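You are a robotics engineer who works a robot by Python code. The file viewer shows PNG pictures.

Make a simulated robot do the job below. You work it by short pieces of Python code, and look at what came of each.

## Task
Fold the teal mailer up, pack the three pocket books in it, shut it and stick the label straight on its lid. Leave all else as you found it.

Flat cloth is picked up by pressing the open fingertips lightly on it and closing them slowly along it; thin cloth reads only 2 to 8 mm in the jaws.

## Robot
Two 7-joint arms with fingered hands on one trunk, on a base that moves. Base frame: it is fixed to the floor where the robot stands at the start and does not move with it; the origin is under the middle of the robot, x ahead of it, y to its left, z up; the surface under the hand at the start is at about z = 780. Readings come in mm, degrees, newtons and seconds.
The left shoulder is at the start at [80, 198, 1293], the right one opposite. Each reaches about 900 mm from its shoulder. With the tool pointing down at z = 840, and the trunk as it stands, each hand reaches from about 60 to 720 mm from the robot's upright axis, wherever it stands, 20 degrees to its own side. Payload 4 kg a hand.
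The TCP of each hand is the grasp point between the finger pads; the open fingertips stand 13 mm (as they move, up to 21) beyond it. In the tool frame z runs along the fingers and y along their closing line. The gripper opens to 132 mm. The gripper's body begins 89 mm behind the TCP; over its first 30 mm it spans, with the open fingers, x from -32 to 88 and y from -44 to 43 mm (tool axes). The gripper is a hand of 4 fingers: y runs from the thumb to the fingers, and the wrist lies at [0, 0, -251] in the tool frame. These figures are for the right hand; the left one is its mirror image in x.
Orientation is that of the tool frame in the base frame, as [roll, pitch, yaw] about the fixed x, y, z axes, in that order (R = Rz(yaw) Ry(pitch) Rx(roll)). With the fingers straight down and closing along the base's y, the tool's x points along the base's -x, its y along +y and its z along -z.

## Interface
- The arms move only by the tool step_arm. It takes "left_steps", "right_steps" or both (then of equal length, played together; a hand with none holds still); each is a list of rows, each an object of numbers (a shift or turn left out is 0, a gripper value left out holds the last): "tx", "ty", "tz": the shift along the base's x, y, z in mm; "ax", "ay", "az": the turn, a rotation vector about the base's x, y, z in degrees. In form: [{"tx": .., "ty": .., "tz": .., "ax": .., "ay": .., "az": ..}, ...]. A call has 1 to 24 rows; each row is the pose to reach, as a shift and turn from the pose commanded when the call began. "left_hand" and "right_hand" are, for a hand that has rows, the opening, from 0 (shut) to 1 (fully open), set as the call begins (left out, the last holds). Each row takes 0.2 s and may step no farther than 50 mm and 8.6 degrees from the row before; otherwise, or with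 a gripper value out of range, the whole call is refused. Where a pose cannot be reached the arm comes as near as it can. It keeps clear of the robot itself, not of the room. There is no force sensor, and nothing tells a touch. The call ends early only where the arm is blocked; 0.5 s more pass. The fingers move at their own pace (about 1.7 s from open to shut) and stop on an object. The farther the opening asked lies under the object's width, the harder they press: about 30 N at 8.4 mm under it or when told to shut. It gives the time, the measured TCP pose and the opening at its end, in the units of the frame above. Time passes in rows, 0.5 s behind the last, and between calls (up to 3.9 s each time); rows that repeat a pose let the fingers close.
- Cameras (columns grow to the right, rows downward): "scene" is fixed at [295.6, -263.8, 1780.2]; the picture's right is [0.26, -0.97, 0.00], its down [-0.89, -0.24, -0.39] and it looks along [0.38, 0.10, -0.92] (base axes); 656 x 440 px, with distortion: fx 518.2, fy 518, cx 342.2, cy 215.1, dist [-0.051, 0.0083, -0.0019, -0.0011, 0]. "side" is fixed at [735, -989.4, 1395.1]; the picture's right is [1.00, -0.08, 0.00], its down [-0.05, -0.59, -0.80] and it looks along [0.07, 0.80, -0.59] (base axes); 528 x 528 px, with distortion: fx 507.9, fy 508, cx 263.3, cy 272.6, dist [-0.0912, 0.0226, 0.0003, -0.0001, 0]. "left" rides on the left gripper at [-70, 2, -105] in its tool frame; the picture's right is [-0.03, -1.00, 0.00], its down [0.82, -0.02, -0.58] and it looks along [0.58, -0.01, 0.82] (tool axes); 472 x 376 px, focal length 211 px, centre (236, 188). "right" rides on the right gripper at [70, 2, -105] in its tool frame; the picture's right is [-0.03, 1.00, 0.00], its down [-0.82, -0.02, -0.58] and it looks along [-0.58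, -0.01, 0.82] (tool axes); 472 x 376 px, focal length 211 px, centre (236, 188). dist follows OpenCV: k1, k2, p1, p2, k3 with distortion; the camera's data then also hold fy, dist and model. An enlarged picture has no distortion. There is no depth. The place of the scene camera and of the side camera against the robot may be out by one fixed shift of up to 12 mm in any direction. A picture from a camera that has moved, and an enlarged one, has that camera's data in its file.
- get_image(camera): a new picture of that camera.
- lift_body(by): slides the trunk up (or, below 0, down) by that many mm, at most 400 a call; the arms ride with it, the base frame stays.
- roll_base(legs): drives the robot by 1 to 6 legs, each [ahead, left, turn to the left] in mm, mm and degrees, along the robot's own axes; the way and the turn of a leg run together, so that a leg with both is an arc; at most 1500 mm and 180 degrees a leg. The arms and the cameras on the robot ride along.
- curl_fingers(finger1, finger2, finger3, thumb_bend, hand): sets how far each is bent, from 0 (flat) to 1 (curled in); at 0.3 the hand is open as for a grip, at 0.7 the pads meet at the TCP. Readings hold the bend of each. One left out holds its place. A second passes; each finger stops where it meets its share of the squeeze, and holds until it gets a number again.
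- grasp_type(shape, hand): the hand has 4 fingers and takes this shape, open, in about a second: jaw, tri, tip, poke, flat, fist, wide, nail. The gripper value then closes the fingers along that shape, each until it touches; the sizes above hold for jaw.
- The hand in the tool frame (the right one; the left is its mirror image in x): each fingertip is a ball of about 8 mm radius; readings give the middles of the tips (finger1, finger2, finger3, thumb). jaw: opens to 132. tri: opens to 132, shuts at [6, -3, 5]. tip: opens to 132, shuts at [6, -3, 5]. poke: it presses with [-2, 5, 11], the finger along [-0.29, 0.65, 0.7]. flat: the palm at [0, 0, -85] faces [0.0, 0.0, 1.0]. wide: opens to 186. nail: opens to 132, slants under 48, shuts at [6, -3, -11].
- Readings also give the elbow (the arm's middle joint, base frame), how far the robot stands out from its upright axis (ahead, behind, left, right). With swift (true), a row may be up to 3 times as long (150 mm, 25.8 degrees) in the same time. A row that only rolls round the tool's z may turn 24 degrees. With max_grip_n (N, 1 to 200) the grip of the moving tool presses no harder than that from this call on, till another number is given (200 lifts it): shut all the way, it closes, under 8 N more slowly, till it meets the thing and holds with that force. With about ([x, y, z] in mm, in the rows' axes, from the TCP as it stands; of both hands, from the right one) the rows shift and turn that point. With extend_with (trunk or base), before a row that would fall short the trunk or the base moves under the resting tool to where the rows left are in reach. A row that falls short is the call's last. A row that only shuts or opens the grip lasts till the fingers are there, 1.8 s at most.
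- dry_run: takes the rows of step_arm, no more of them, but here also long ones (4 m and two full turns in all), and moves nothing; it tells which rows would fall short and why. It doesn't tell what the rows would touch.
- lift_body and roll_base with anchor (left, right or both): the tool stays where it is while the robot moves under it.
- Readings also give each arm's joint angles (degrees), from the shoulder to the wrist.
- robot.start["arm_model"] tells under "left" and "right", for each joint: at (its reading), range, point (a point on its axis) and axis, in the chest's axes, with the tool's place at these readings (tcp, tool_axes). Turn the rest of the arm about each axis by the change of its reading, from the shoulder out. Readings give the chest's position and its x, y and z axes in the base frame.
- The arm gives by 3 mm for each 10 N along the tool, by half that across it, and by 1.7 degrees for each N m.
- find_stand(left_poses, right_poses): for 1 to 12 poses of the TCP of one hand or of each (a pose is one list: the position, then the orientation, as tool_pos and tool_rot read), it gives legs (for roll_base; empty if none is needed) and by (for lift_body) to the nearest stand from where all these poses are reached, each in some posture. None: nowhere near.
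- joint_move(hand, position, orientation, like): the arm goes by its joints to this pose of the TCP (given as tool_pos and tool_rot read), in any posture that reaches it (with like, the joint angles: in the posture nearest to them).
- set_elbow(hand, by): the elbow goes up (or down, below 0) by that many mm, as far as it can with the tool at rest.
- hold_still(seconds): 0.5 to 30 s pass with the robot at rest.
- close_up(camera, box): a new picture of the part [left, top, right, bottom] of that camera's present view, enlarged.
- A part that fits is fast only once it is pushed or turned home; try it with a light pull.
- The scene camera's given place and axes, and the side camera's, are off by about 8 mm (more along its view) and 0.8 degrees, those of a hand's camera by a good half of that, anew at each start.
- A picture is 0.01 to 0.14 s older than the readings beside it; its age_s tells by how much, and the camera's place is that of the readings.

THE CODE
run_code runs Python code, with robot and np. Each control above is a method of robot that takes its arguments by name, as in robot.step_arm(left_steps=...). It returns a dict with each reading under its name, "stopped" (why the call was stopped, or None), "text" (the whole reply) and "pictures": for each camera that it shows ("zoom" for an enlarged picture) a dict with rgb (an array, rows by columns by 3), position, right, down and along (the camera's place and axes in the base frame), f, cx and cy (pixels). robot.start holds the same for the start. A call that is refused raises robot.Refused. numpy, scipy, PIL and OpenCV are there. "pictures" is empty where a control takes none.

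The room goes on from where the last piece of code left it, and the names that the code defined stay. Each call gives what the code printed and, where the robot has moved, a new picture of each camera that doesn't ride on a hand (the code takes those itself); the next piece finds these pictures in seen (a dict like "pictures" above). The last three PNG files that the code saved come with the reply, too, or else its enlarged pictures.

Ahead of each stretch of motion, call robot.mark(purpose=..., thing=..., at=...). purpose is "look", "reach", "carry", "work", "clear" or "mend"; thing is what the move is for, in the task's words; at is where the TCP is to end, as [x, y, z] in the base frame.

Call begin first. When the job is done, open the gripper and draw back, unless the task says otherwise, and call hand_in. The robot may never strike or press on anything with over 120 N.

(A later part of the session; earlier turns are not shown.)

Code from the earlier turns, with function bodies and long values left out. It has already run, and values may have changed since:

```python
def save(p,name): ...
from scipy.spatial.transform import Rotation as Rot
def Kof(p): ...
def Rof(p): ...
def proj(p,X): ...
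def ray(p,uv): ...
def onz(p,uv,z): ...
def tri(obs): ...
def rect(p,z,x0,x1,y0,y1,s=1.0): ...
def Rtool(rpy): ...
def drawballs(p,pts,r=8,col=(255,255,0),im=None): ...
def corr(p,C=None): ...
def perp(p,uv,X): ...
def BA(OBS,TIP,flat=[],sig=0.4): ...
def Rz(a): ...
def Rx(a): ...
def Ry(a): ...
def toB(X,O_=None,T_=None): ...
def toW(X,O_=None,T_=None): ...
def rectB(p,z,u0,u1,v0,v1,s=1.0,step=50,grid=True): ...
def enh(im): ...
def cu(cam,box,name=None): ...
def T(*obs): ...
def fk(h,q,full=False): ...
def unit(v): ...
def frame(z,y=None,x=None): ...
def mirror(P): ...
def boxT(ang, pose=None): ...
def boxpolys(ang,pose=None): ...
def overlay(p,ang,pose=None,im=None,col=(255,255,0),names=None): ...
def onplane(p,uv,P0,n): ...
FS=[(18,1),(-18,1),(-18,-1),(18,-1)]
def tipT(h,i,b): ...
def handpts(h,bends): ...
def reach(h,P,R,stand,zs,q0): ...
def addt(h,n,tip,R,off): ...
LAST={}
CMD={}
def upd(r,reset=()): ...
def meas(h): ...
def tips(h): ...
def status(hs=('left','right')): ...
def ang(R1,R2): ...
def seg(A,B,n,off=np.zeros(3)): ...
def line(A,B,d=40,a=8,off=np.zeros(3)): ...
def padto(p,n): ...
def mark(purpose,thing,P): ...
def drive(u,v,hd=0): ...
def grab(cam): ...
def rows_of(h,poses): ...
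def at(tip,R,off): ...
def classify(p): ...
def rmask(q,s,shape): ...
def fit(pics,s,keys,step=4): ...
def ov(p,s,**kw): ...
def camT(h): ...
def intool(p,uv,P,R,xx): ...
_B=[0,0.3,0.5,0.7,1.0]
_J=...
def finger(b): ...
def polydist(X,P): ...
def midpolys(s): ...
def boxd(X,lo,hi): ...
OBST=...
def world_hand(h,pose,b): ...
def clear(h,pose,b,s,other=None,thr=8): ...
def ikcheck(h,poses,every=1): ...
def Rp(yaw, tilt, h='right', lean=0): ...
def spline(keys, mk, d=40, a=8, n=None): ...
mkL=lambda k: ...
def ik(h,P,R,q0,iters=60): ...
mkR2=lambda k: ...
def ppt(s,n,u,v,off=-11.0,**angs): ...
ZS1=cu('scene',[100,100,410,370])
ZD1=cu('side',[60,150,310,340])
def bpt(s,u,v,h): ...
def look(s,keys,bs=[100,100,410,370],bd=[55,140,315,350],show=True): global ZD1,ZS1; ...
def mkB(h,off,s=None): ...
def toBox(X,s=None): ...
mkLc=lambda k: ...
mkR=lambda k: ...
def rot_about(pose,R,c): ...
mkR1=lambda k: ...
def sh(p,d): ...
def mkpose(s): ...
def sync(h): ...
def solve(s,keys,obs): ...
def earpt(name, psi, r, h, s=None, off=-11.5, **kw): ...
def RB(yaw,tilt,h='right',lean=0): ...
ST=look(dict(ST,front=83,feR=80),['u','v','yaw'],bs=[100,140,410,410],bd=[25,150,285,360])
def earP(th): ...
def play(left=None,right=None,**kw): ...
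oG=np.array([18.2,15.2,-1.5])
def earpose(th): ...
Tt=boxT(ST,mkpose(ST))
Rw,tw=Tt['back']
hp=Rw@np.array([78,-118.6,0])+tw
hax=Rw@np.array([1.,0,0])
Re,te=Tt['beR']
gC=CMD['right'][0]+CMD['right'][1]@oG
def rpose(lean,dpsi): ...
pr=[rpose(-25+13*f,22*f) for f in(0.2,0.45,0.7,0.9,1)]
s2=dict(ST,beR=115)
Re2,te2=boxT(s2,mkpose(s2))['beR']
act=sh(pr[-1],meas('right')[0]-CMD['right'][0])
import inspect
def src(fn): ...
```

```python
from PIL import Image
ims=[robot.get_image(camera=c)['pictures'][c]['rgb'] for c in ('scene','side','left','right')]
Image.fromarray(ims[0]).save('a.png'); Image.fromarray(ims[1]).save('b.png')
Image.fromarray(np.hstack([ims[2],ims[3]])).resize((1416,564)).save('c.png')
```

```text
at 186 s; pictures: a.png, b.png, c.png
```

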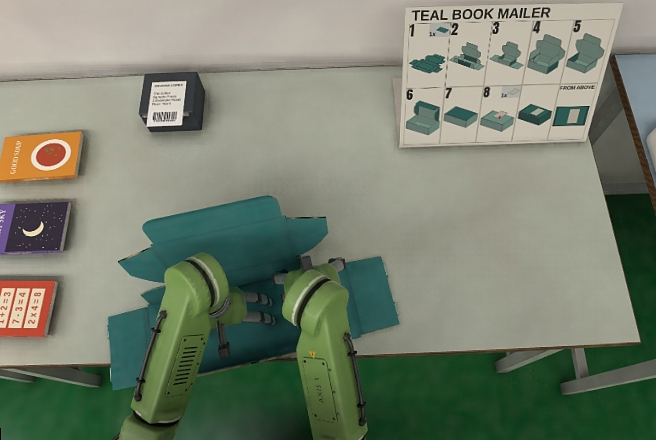

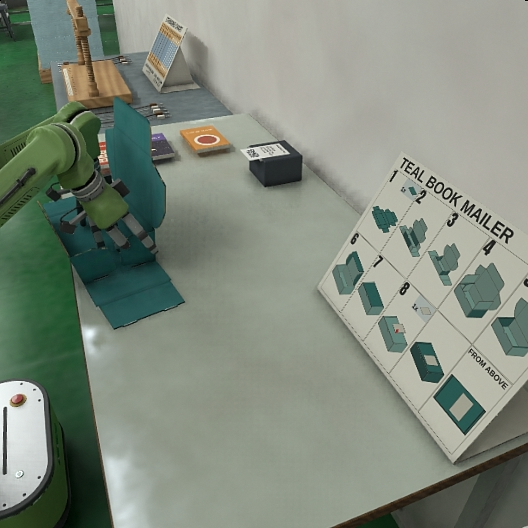

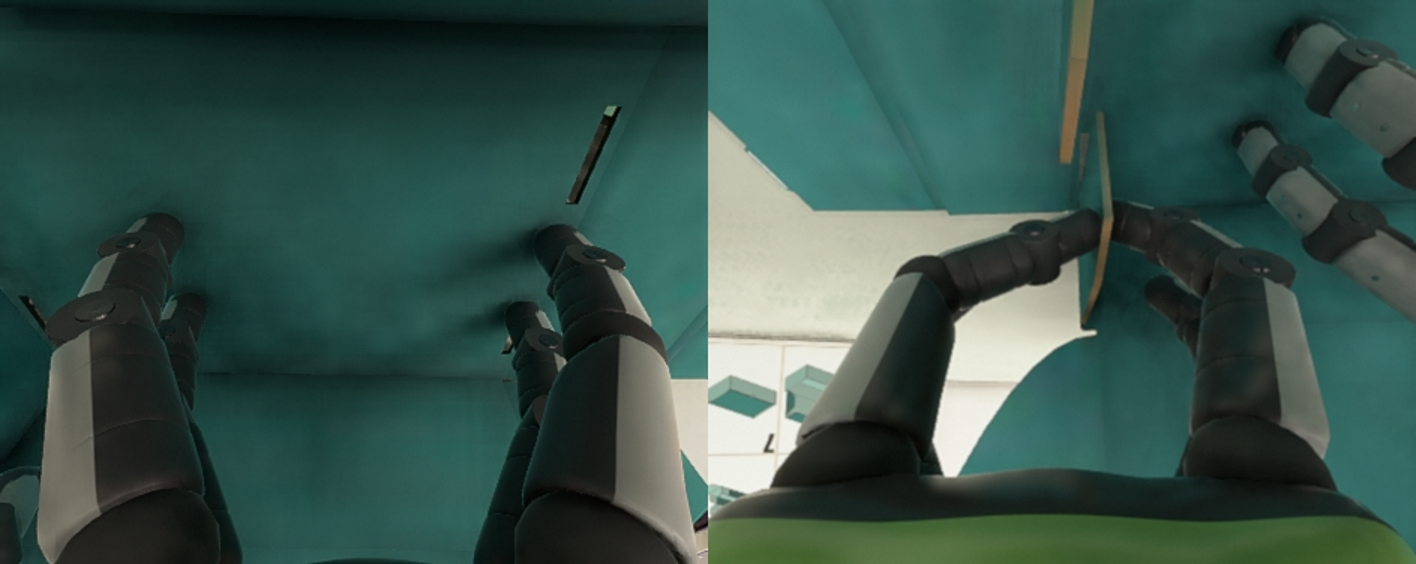

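```python
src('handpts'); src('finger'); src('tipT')
print(OBST)
bR=[0.62,0.47,0.47,0.81]
P,R=meas('right'); print('pinch now',toBox(P+R@oG), 'model',toBox(ppt(ST,'beR',78+59,-168.6,-1.5)))
for lean in(-25,-20,-15):
  for psi,dy in((108,-6),(108,-15),(115,-12)):
    s=dict(ST,back=92,beR=psi); g=ppt(s,'beR',78+59,-168.6,-1.5)
    p=at(g,Rz(dy)@RB(0,0,lean=lean),oG)
    print(lean,psi,dy,toBox(g).round(1),clear('right',p,bR,s,other=(meas('left'),[.3]*4),thr=10))
```

```text
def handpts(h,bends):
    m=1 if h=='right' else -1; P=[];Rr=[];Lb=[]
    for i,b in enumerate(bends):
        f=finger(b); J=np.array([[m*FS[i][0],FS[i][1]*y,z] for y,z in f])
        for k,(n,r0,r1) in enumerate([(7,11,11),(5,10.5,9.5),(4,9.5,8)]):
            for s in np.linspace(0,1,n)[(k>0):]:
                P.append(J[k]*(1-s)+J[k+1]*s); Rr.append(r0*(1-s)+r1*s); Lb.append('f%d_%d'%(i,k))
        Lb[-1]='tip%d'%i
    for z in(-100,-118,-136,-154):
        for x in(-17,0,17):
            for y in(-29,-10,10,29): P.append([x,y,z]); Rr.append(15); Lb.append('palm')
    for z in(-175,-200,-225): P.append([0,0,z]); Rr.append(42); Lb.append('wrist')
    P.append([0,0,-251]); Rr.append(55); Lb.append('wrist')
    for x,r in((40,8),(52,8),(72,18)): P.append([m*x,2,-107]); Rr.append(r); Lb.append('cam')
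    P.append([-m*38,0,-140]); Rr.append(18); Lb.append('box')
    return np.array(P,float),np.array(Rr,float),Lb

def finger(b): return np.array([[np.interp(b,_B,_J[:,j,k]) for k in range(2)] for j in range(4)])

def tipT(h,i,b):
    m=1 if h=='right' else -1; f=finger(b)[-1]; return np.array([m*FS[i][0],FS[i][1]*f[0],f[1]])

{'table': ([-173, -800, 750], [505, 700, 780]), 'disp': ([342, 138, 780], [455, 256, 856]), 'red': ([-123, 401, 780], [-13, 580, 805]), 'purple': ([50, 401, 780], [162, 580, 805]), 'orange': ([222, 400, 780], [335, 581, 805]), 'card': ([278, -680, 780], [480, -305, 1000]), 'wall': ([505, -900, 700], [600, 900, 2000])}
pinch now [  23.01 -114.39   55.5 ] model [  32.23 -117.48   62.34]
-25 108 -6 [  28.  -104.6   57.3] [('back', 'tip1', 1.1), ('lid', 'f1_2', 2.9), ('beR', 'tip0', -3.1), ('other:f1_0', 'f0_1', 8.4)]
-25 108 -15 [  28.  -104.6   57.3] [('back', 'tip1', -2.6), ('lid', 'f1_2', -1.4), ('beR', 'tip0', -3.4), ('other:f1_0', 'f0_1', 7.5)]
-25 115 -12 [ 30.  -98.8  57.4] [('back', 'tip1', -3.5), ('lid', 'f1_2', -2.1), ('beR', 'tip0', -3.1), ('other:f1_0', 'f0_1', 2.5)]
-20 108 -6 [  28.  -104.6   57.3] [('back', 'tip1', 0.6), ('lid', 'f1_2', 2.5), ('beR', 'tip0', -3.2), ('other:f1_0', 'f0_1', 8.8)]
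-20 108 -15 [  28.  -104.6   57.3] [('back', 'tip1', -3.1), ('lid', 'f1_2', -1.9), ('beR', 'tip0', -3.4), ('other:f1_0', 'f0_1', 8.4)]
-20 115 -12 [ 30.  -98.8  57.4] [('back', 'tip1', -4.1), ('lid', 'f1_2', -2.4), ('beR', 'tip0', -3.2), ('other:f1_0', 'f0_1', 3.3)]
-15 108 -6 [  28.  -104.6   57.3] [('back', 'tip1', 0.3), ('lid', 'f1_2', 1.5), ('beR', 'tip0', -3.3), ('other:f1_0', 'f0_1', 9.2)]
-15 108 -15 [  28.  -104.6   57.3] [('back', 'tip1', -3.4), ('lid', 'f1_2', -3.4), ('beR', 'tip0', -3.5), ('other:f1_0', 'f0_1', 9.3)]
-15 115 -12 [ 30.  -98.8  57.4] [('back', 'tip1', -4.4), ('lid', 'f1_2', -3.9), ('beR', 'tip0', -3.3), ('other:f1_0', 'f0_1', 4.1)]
at 186 s; pictures: none, as the robot has not moved
```

```python
Pm,Rm=meas('right'); g0=toBox(Pm+Rm@oG)
def gpose(dw,dpsi,dy,press):
    rel=g0-np.array([78,-118.6,0]); rel=Rz(-dpsi)@rel; rel=Ry(-dw)@rel
    g=bpt(ST,*(rel+np.array([78,-118.6,0])))+Rz(ST['yaw'])@np.array([0.15*press,0,-press])
    return at(g,Rz(dy)@CMD['right'][1],oG)
print(toBox(CMD['right'][0]+CMD['right'][1]@oG))
pR=gpose(6,15,-6,11); print(toBox(pR[0]+pR[1]@oG))
mark('work','teal mailer: hold the back wall upright by its ear',pR[0])
play(right=seg(CMD['right'],pR,4,oG)); status()
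a=cu('side',[55,160,235,340],'a.png'); r=grab('right'); Image.fromarray(r['rgb']).resize((944,752)).save('b.png')
```

```text
[  22.38 -113.9    49.91]
[  22.11 -100.3    38.75]
left P [-101.5   44.7  794.5] err [ 0.2 -1.3 10. ] roterr [-0.  -0.3 -0.6] gap 132.1 bend [0.3, 0.3, 0.3, 0.3] 
  q [-22.3, -2.7, 47.0, 70.4, 115.9, 152.6, 59.2] 
  tips [[-105.7, -31.4, 790.0], [-69.4, -25.1, 788.6], [-97.5, 121.1, 788.5], [-134.4, 114.0, 788.4]]
right P [-41.7 -99.1 836.5] err [-0.5  0.1  8.3] roterr [0.6 0.2 0.4] gap 0.0 bend [0.62, 0.47, 0.47, 0.81] 
  q [-12.5, -19.2, 56.3, 82.8, 138.6, 116.5, 57.3] 
  tips [[-59.4, -77.1, 827.1], [-28.8, -51.3, 840.2], [-19.3, -142.6, 838.3], [-62.6, -90.1, 834.6]]
t 187.7 chest [-577.6    7.9 1213.4]
at 188 s; pictures: scene, side, a.png, b.png
```

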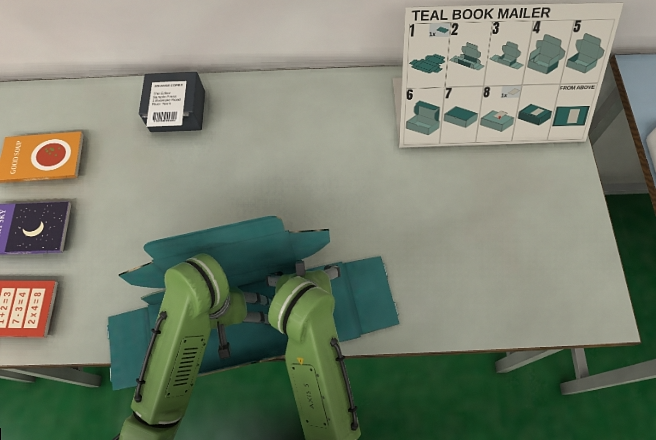

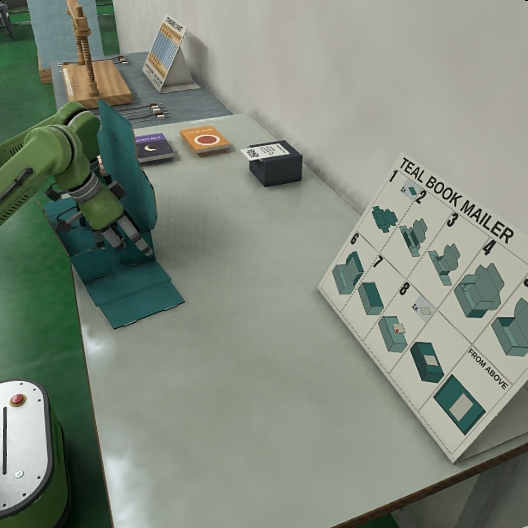

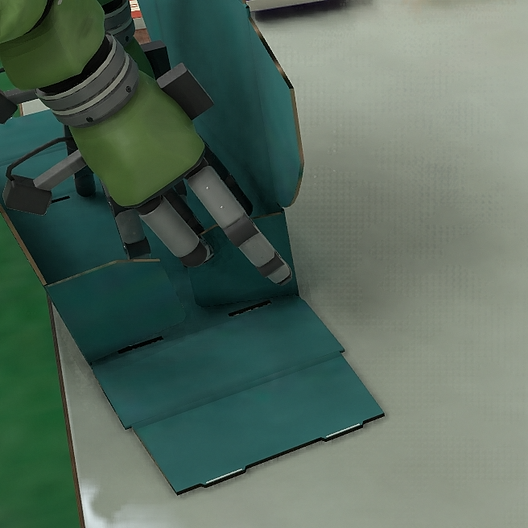

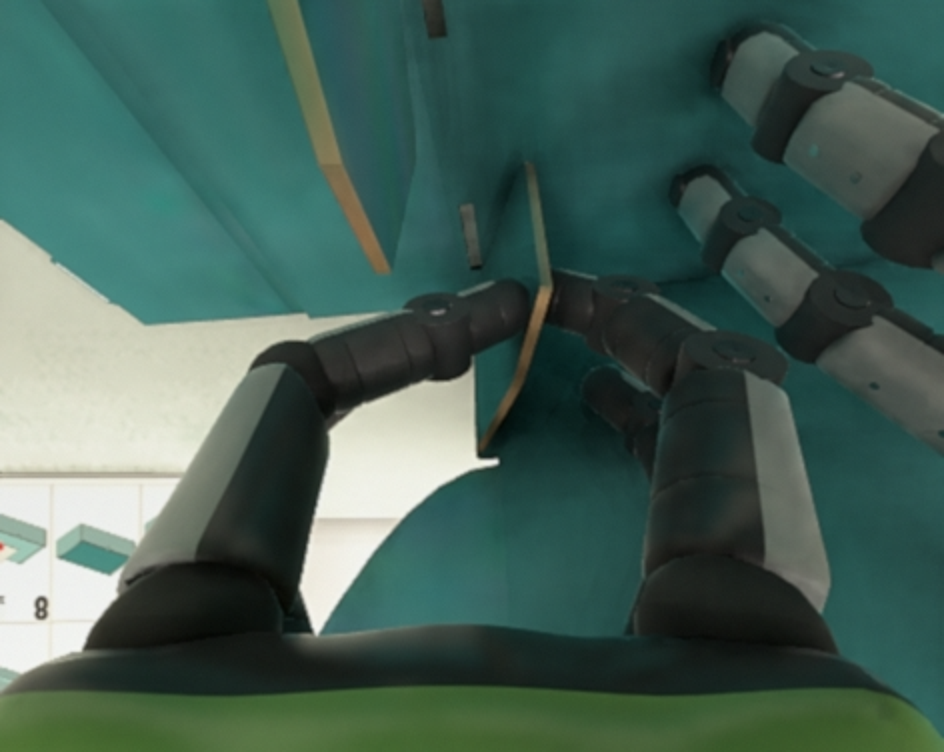

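```python
s=dict(ST,back=92,beR=108)
s=look(s,['u','v','yaw','back','lid'])
```

```text
{'u': -100.6, 'v': 8.82, 'yaw': 11.14, 'front': 83, 'beR': 108, 'feR': 90, 'back': 92.25, 'lid': -2.02}
at 188 s; pictures: a.png, b.png
```

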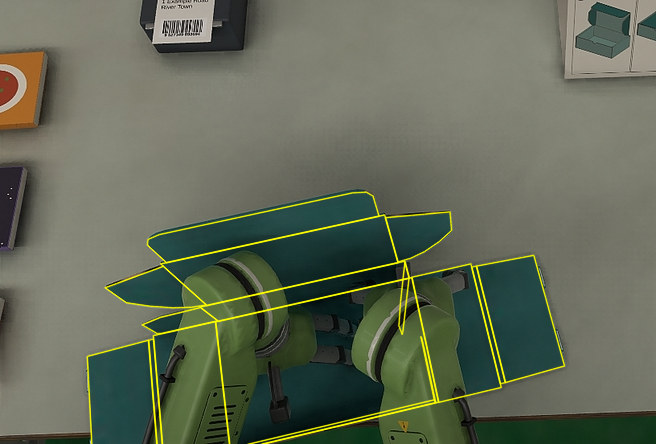

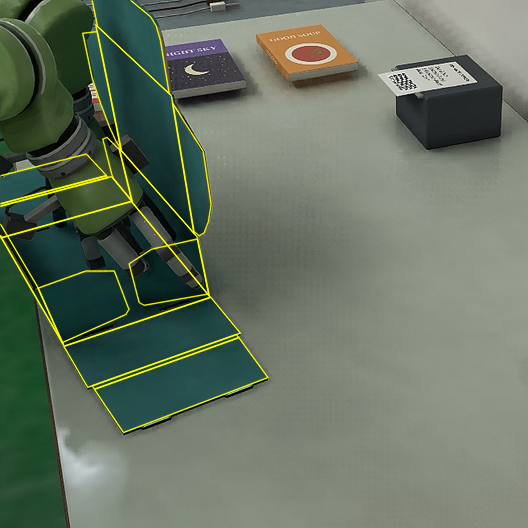

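```python
ST.update(u=-100.6,v=8.7,yaw=11.1,back=92,lid=-2,beR=108)
print(_B); print(_J.round(0)); print(FS)
print([ (j['at'],j['range']) for j in robot.start['arm_model']['left']['joints']] if 'joints' in robot.start['arm_model']['left'] else robot.start['arm_model']['left'].keys())
def mkLB(k,s=None):
    # k = box u,v,h of the TCP, yaw, tilt, lean  (left hand)
    s=ST if s is None else s
    return (bpt(s,*k[:3]),Rz(s['yaw'])@Rp(k[3],k[4],'left',k[5]))
def pdist(h,pose,b,s,n):
    X,r,lb=world_hand(h,pose,b); d=polydist(X,midpolys(s)[n])-r-1.5; i=d.argmin(); return d[i],lb[i]
def pushear(h,pose,b,s,n):
    s=dict(s)
    while pdist(h,pose,b,s,n)[0]<0 and s.get(n,0)<175: s[n]=s.get(n,0)+1
    return s
print(toBox(meas('left')[0]))
```

```text
[0, 0.3, 0.5, 0.7, 1.0]
[[[ 24. -88.]
  [ 66. -57.]
  [ 89. -30.]
  [103. -13.]]

 [[ 24. -88.]
  [ 59. -49.]
  [ 72. -16.]
  [ 74.   5.]]

 [[ 24. -88.]
  [ 58. -48.]
  [ 54. -15.]
  [ 41.   5.]]

 [[ 24. -88.]
  [ 43. -39.]
  [ 28.  -7.]
  [  8.   5.]]

 [[ 24. -88.]
  [ 30. -36.]
  [  0. -18.]
  [-21. -22.]]]
[(18, 1), (-18, 1), (-18, -1), (18, -1)]
dict_keys(['at', 'range', 'point', 'axis', 'slides', 'tcp', 'tool_axes'])
[ 6.01 35.49 11.5 ]
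at 188 s; pictures: none, as the robot has not moved
```

```python
am=robot.start['arm_model']['left']; print(am['range'])
def bend_for(y): # tip half-distance -> bend
    bs=np.linspace(0,0.7,71); return float(np.interp(-y,[-finger(b)[-1][0] for b in bs],bs))
oth=(meas('right'),[0.62,0.47,0.47,0.81])
s=dict(ST,feL=0,beL=0)
for (u,v,h,y) in [(-3,235,62,103),(-3,210,45,103),(-3,186,36,103),(-3,184,38,90),(-3,182,42,75),(-3,180,46,60),(-3,174,48,45),(-3,165,48,34),(-3,150,48,34),(-3,135,48,34),(-3,120,48,34),(-3,106,48,34),(-3,100,48,34)]:
    p=mkLB((u,v,h,90,0,0)); b=[bend_for(y)]*4
    s=pushear('left',p,b,s,'feL'); s=pushear('left',p,b,s,'beL')
    print((u,v,h,y),s['feL'],s['beL'],pdist('left',p,b,s,'feL')[1],pdist('left',p,b,s,'beL')[1],[c for c in clear('left',p,b,s,other=oth,thr=12) if c[0] not in('feL','beL')])
keys=[(6,37,1.5,0,0,0),(4,50,35,0,0,0),(-5,120,75,20,0,0),(-10,205,85,62,0,0),(-5,240,70,86,0,0)]
path=spline(keys,mkLB)
s0=dict(ST,feL=0,beL=0)
for p in path: print(toBox(p[0]).round(0),clear('left',p,[.3]*4,s0,other=oth,thr=15))
ikcheck('left',path+[mkLB((-3,186,36,90,0,0)),mkLB((-3,150,48,90,0,0)),mkLB((-3,104,48,90,0,0))],2)
```

```text
[[-107.0, 107.0], [-66.0, 124.0], [-26.0, 95.0], [2.0, 147.0], [-164.0, 164.0], [-164.0, 164.0], [-172.0, 172.0]]
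(-3, 235, 62, 103) 0 0 tip1 tip2 []
(-3, 210, 45, 103) 0 0 f1_2 f2_2 []
(-3, 186, 36, 103) 15 9 f1_1 f2_1 [('wL', 'f2_0', 11.0)]
(-3, 184, 38, 90) 28 20 f1_1 f2_1 []
(-3, 182, 42, 75) 37 30 f1_1 f2_1 []
(-3, 180, 46, 60) 41 38 f1_1 tip2 []
(-3, 174, 48, 45) 56 56 tip1 tip2 [('wL', 'f2_0', 10.9)]
(-3, 165, 48, 34) 71 70 tip1 tip2 []
(-3, 150, 48, 34) 89 89 f1_1 f2_1 []
(-3, 135, 48, 34) 116 120 f1_1 f2_1 []
(-3, 120, 48, 34) 137 144 f1_1 f2_1 []
(-3, 106, 48, 34) 150 155 f1_1 f2_1 []
(-3, 100, 48, 34) 153 159 f1_1 f2_1 []
[ 4. 52. 38.] [('other:f0_1', 'f1_1', 10.3)]
[-0. 81. 60.] []
[ -4. 105.  71.] []
[ -6. 127.  76.] []
[ -7. 146.  79.] []
[ -8. 162.  82.] [('front', 'tip0', 11.0), ('feL', 'tip0', 11.5)]
[ -9. 178.  84.] [('feL', 'tip0', 6.1)]
[-10. 192.  85.] [('feL', 'tip0', 4.0)]
[-10. 205.  85.] [('feL', 'tip0', 10.8)]
[ -9. 218.  83.] [('feL', 'tip1', 10.3)]
[ -7. 230.  77.] [('feL', 'tip1', 10.8)]
[ -5. 240.  70.] []
  0 [-20. -15.  75.  51. 123. 144.  65.] 0.0 0.0 elbow [-387.  164.  998.]
  2 [-14. -25.  85.  54. 116. 153.  36.] 0.0 0.0 elbow [-408.  183. 1010.]
  4 [ -9. -30.  88.  58. 111. 158.  11.] 0.0 0.0 elbow [-422.  194. 1010.]
  6 [ -4. -33.  90.  61. 109. 160. -12.] 0.0 0.0 elbow [-431.  201. 1011.]
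  8 [  1. -36.  91.  62. 108. 162. -34.] 0.0 0.0 elbow [-437.  206. 1010.]
  10 [  5. -36.  89.  63. 110. 159. -51.] 0.0 0.0 elbow [-440.  210. 1006.]
  12 [ -2. -32.  81.  63. 121. 147. -46.] 0.0 0.0 elbow [-436.  203.  989.]
  14 [-14. -25.  82.  55. 121. 147. -34.] 0.0 0.0 elbow [-411.  183. 1000.]
at 188 s; pictures: none, as the robot has not moved
```

```python
keys=[tuple(toBox(CMD['left'][0]))+(-0.4,0,0),(4,50,38,0,0,0),(-4,120,82,22,0,0),(-8,190,95,62,0,0),(-3,222,74,90,0,0)]
path=spline(keys,mkLB)
for p in path: print(toBox(p[0]).round(0),clear('left',p,[.3]*4,s0,other=oth,thr=12))
print(clear('left',path[-1],[0]*4,s0,other=oth,thr=20))
pR2=sh(CMD['right'],Rz(ST['yaw'])@np.array([0.4,0,-2.5]))
mark('reach','teal mailer: the two left ears',path[-1][0])
play(left=path,right=[pR2]); 
upd(robot.grasp_type(shape='wide',hand='left')); status()
s=look(dict(ST),['u','v','yaw','back','lid'],bs=[80,100,410,390])
l=grab('left'); Image.fromarray(l['rgb']).resize((944,752)).save('c.png')
```

```text
[ 4. 50. 37.] [('other:f0_1', 'f1_1', 8.0)]
[ 1. 76. 62.] []
[-2. 98. 74.] []
[ -4. 118.  81.] []
[ -5. 135.  86.] []
[ -6. 150.  89.] []
[ -7. 163.  92.] []
[ -8. 175.  94.] []
[ -8. 186.  95.] []
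[ -8. 197.  94.] []
[ -7. 206.  90.] []
[ -5. 215.  83.] [('feL', 'tip1', 11.6)]
[ -3. 222.  74.] [('feL', 'tip1', 11.6), ('beL', 'tip2', 10.1)]
[]
left P [-145.   225.6  856.5] err [ 1.3 -0.4 -0.5] roterr [ 0.2 -0.2 -0.1] gap 184.6 bend [0.02, 0.03, 0.04, 0.0] 
  q [3.0, -35.3, 89.7, 61.8, 111.5, 157.4, -60.3] 
  tips [[-248.7, 224.1, 868.9], [-240.9, 188.3, 868.6], [-43.6, 226.7, 867.5], [-49.8, 263.2, 871.0]]
right P [-39.3 -98.4 834.5] err [1.6 0.8 8.8] roterr [0.6 0.2 0.3] gap 0.0 bend [0.62, 0.47, 0.47, 0.81] 
  q [-12.3, -20.1, 58.5, 80.9, 139.3, 115.6, 57.8] 
  tips [[-56.9, -76.3, 825.1], [-26.3, -50.6, 838.2], [-16.9, -141.9, 836.3], [-60.2, -89.4, 832.6]]
t 192.1 chest [-575.5    9.3 1211.6]
{'u': -97.02, 'v': 8.12, 'yaw': 11.88, 'front': 83, 'beR': 108, 'feR': 90, 'back': 94.32, 'lid': -2.76}
at 192 s; pictures: scene, side, a.png, b.png, c.png
```

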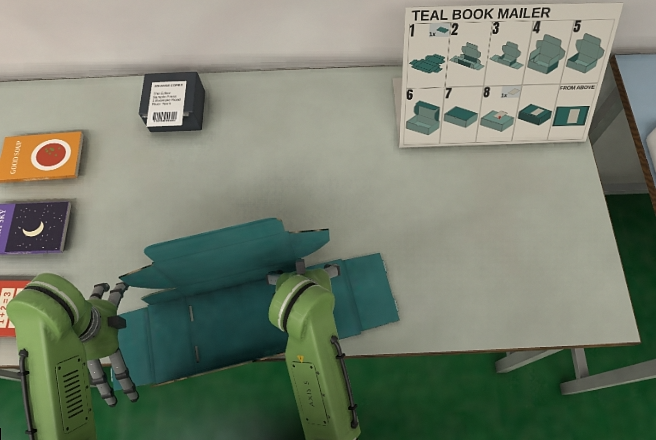

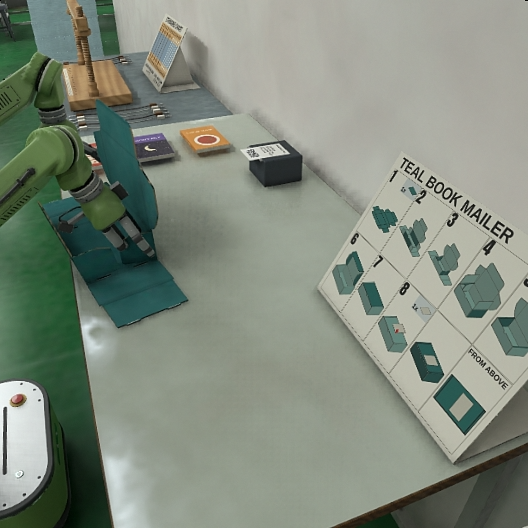

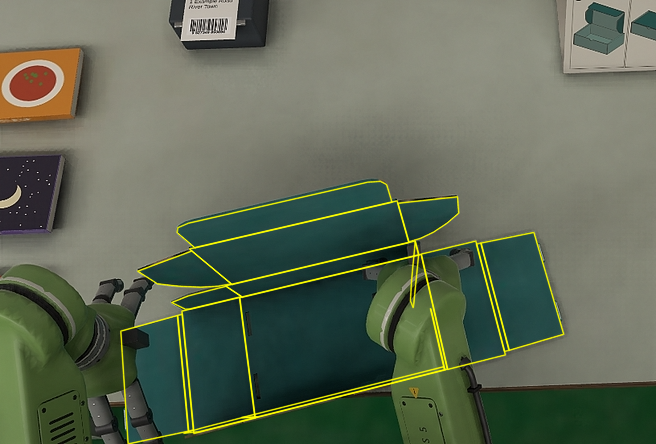

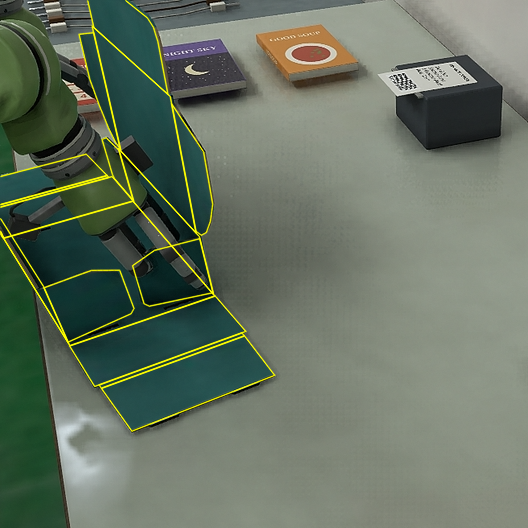

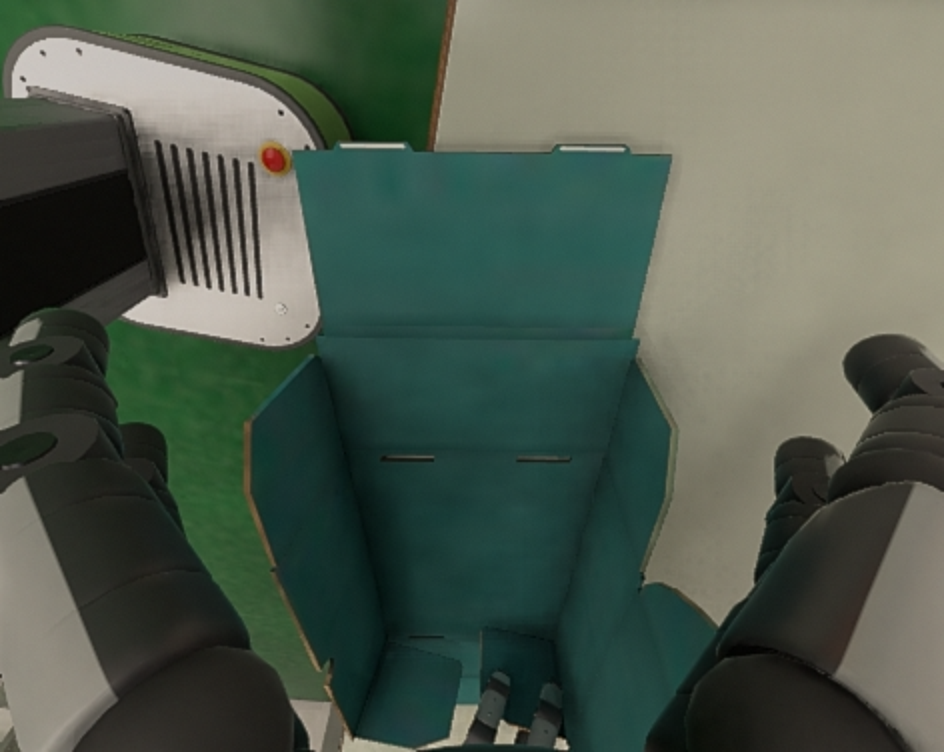

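```python
ST.update({k:s[k] for k in('u','v','yaw','back','lid')})
im=ov(l,ST); print(im.shape); Image.fromarray(im).resize((944,752)).save('a.png')
print(toBox(tips('left')).round(0))
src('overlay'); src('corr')
```

```text
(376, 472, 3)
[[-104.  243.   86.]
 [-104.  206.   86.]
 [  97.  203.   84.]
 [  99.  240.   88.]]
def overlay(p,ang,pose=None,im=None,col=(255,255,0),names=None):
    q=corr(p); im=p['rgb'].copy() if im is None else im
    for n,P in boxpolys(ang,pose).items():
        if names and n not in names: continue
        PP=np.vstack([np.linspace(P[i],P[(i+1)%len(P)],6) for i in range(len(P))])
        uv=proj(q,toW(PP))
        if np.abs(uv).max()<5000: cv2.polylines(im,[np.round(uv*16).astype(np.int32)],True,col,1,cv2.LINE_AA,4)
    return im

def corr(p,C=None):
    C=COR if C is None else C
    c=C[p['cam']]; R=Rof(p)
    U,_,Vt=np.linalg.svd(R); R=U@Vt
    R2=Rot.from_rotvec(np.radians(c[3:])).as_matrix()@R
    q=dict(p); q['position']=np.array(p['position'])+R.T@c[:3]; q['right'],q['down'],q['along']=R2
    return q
at 192 s; pictures: a.png
```

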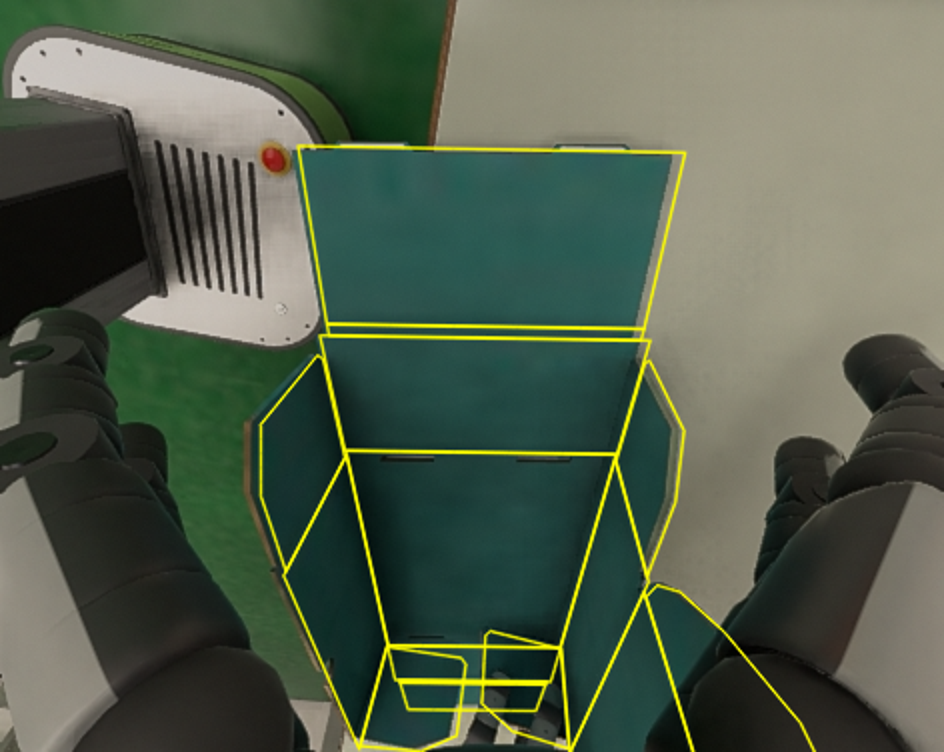

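```python
s=solve(ST,['u','v','yaw'],[(l,(293/2,150/2),'inL',-71.2,276.7,0),(l,(671/2,155/2),'inL',71.2,276.7,0),(l,(319/2,339/2),'outL',-78.4,197.4,0),(l,(638/2,341/2),'outL',78.4,197.4,0),
  (ZS1,(534,233),'inR',71.2,-276.7,0),(ZS1,(563,334),'inR',-71.2,-276.7,0)])
ST.update({k:s[k] for k in('u','v','yaw')})
pA=mkLB((-5,184,52,90,0,0))
s0=dict(ST,feL=0,beL=0); print(clear('left',pA,[0.02]*4,s0,thr=15))
mark('work','teal mailer: turn the two left ears in',mkLB((-5,122,52,90,0,0))[0])
play(left=seg(CMD['left'],pA,3))
path=[mkLB((-5,v,52,90,0,0)) for v in(184,183,181,177,171,163,155)]
play(left=path,left_hand=(2*35-16)/186); status()
l=grab('left'); Image.fromarray(l['rgb']).resize((944,752)).save('c.png')
```

```text
{'u': -98.6, 'v': 6.2, 'yaw': 12.1} res [-1.7  0.3  1.9  0.2 -2.6 -0.5  2.3  0.4  0.5 -0.7  1.8  0. ]
[('feL', 'f1_2', 1.7), ('beL', 'f2_2', 4.4), ('wL', 'f2_1', 1.7)]
left P [-135.6  158.9  835.1] err [0.3 2.2 0.1] roterr [0.2 0.  0.6] gap 115.8 bend [0.56, 0.19, 0.18, 0.39] 
  q [-7.9, -30.4, 82.6, 61.6, 117.3, 150.8, -41.9] 
  tips [[-169.1, 169.4, 830.9], [-215.6, 122.9, 838.5], [-46.8, 160.8, 837.2], [-90.5, 187.6, 829.2]]
right P [-39.1 -99.9 835.2] err [ 1.7 -0.8  9.5] roterr [0.5 0.2 0.2] gap 0.0 bend [0.62, 0.47, 0.47, 0.8] 
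  q [-12.2, -19.3, 56.5, 81.8, 139.4, 115.1, 58.0] 
  tips [[-56.1, -78.7, 826.1], [-26.1, -52.2, 838.9], [-16.8, -143.5, 837.1], [-60.0, -90.9, 833.3]]
t 199.9 chest [-575.4   10.2 1215.5]
at 200 s; pictures: scene, side, c.png
```

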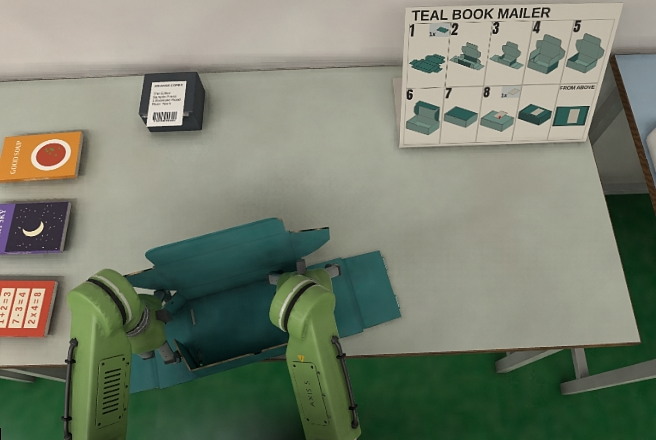

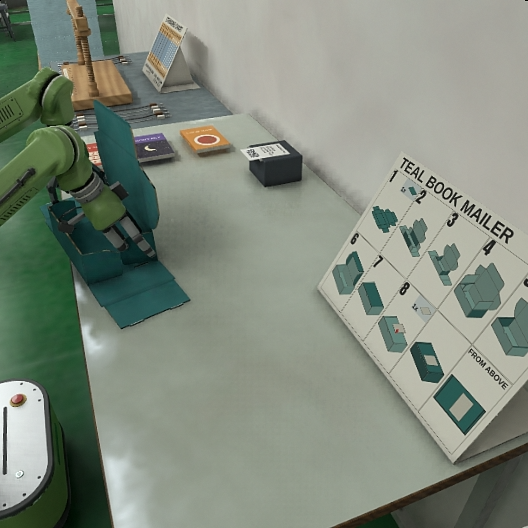

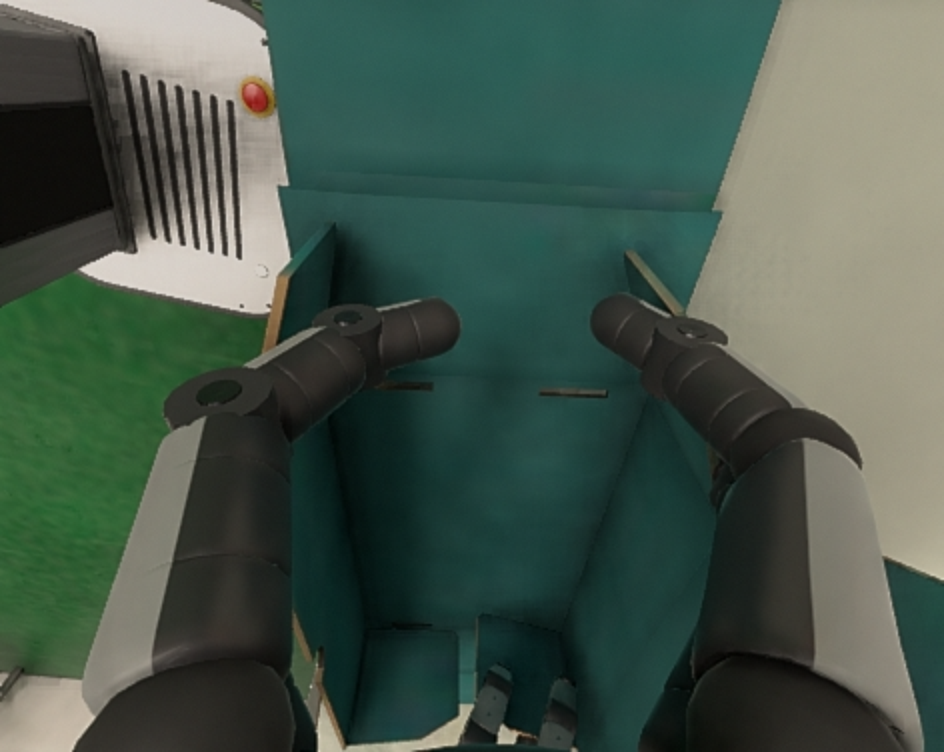

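```python
s=look(dict(ST,feL=12,beL=15),['u','v','yaw','back','lid'],bs=[80,100,410,400],show=False)
Image.fromarray(ZS1['rgb']).save('a.png')
s=solve(s,['u','v','yaw'],[(l,(279/2,186/2),'outL',-78.4,197.4,0),(l,(721/2,211/2),'outL',78.4,197.4,0),(l,(607/2,393/2),'base',57,115.2,0),(l,(540/2,392/2),'base',25,115.2,0),(l,(432/2,386/2),'base',-25,115.2,0)])
z=cu('left',[100,80,400,320]); 
Image.fromarray(np.hstack([z['rgb'],ov(z,s)])).save('b.png')
print(toBox(tips('left'),s).round(0))
```

```text
{'u': -109.56, 'v': -6.11, 'yaw': 19.6, 'front': 83, 'beR': 108, 'feR': 90, 'back': 92.77, 'lid': -6.07, 'feL': 12, 'beL': 15}
{'u': -99.4, 'v': 5.7, 'yaw': 11.5} res [-2.2  0.1  1.8  0.6  0.9  0.9  0.  -0.2 -0.4  0.4]
[[-36. 174.  48.]
 [-90. 138.  56.]
 [ 82. 142.  54.]
 [ 45. 177.  46.]]
at 201 s; pictures: a.png, b.png
```

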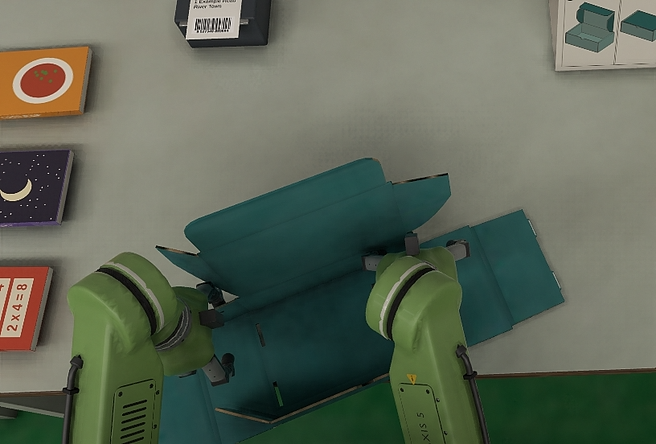

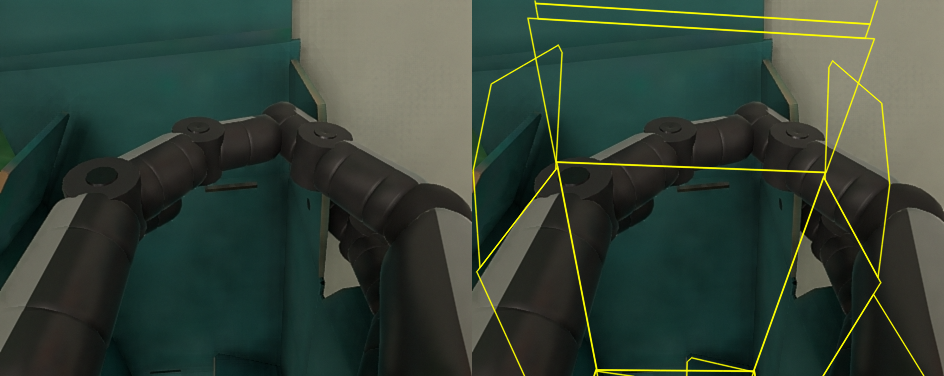

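```python
r=robot.get_image(camera='left'); upd(r); l=r['pictures']['left']; l['cam']='left'; status()
s=look(dict(ST,u=-109,v=-6,yaw=20,feL=30,beL=10),['u','v','yaw','back','lid','front'],bs=[80,130,410,420],bd=[20,140,300,360])
Image.fromarray(np.hstack([l['rgb'],ov(l,s)])).resize((1416,564)).save('c.png')
print(toBox(tips('left'),s).round(0)); print(toBox(tips('right'),s).round(0))
```

```text
left P [-135.6  158.9  835.1] err [0.3 2.2 0.1] roterr [0.2 0.  0.6] gap 115.8 bend [0.56, 0.19, 0.18, 0.39] 
  q [-7.9, -30.4, 82.6, 61.6, 117.3, 150.8, -41.9] 
  tips [[-169.1, 169.4, 830.9], [-215.6, 122.9, 838.5], [-46.8, 160.8, 837.2], [-90.5, 187.6, 829.2]]
right P [-39.1 -99.9 835.2] err [ 1.7 -0.8  9.5] roterr [0.5 0.2 0.2] gap 0.0 bend [0.62, 0.47, 0.47, 0.8] 
  q [-12.2, -19.3, 56.5, 81.8, 139.4, 115.1, 58.0] 
  tips [[-56.1, -78.7, 826.1], [-26.1, -52.2, 838.9], [-16.8, -143.5, 837.1], [-60.0, -90.9, 833.3]]
t 199.9 chest [-575.4   10.2 1215.5]
{'u': -109.11, 'v': -6.37, 'yaw': 19.82, 'front': 87.0, 'beR': 108, 'feR': 90, 'back': 91.51, 'lid': -4.38, 'feL': 30, 'beL': 10}
[[  3. 186.  48.]
 [-56. 158.  56.]
 [115. 136.  54.]
 [ 83. 176.  46.]]
[[  25.  -86.   43.]
 [  63.  -71.   56.]
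 [  40. -160.   54.]
 [  18.  -96.   50.]]
at 201 s; pictures: a.png, b.png, c.png
```

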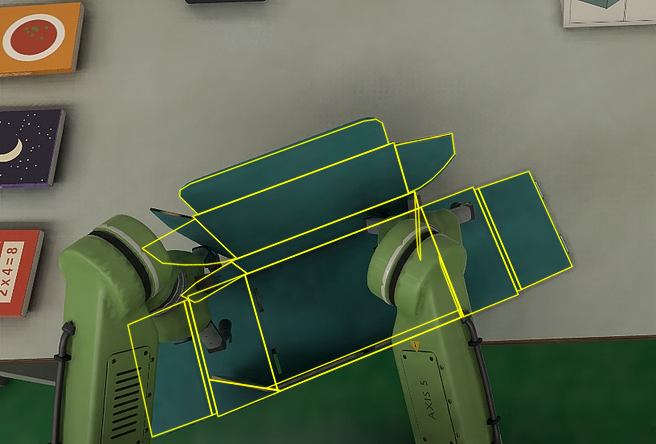

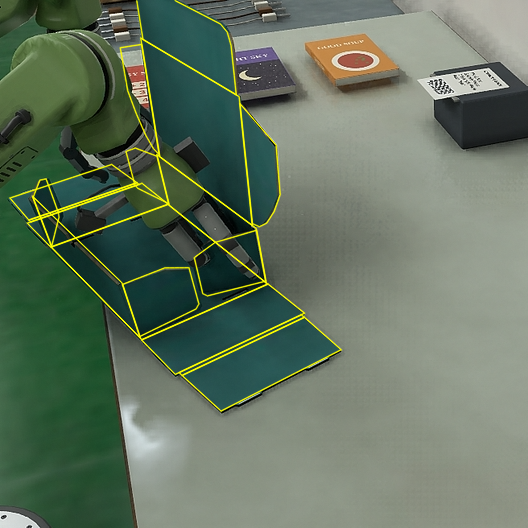

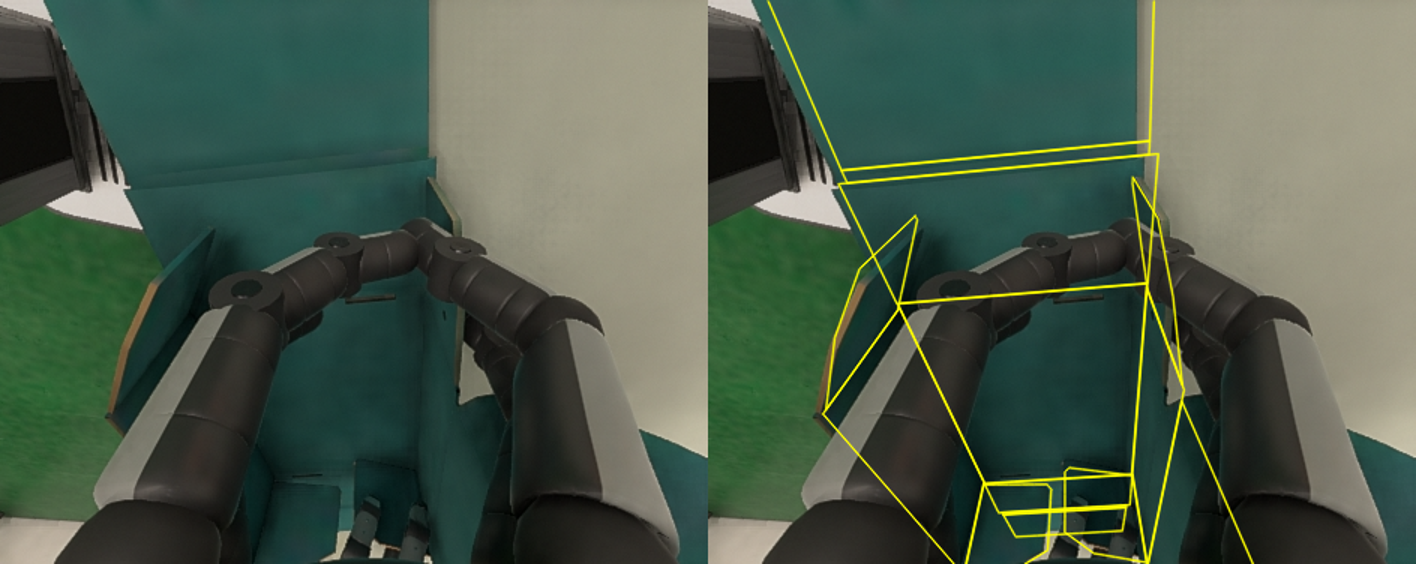

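```python
r=upd(robot.hold_still(seconds=0.5)); status()
l=grab('left'); ZS1=cu('scene',[90,220,250,400]); Image.fromarray(ZS1['rgb']).save('a.png')
s=solve(s,['u','v','yaw'],[(l,(125/1.5,190/1.5),'outL',-78.4,197.4,0),(l,(436/1.5,158/1.5),'outL',78.4,197.4,0),(l,(396/1.5,298/1.5),'base',57,115.2,0),(l,(346/1.5,301/1.5),'base',25,115.2,0),(ZD1,(342,350),'inR',71.2,-276.7,0),(ZD1,(222,411),'inR',-71.2,-276.7,0)])
print(toBox(tips('left'),s).round(0)); print(toBox(tips('right'),s).round(0), toBox(meas('left')[0],s))
Image.fromarray(l['rgb']).resize((944,752)).save('b.png')
```

```text
left P [-136.3  157.5  837. ] err [-0.3  0.8  2. ] roterr [ 0.3 -1.1  0.6] gap 39.0 bend [0.75, 0.47, 0.45, 0.62] 
  q [-8.1, -31.1, 82.4, 63.3, 117.6, 150.1, -41.3] 
  tips [[-136.0, 175.8, 834.6], [-177.2, 130.1, 830.3], [-83.6, 151.3, 832.5], [-120.4, 181.0, 833.4]]
right P [ -38.8 -100.7  834.3] err [ 2.1 -1.6  8.6] roterr [ 0.5 -0.   0.4] gap 0.0 bend [0.63, 0.47, 0.47, 0.8] 
  q [-12.2, -19.3, 56.5, 81.7, 139.5, 115.1, 57.7] 
  tips [[-55.7, -79.6, 825.1], [-25.9, -53.0, 837.9], [-16.3, -144.3, 836.3], [-60.4, -93.1, 832.5]]
t 201.4 chest [-575.7   10.5 1215.3]
{'u': -113.2, 'v': -11.1, 'yaw': 20.8} res [-2.5  2.6  1.3 -1.8  1.7 -0.6  1.   0.7 -0.8  0.2  0.2  2. ]
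[[ 45. 183.  52.]
 [-10. 155.  47.]
 [ 85. 141.  50.]
 [ 62. 182.  50.]]
[[  29.  -84.   42.]
 [  67.  -70.   55.]
 [  43. -159.   53.]
 [  20.  -95.   50.]] [ 38.31 165.84  54.  ]
at 201 s; pictures: scene, side, a.png, b.png
```

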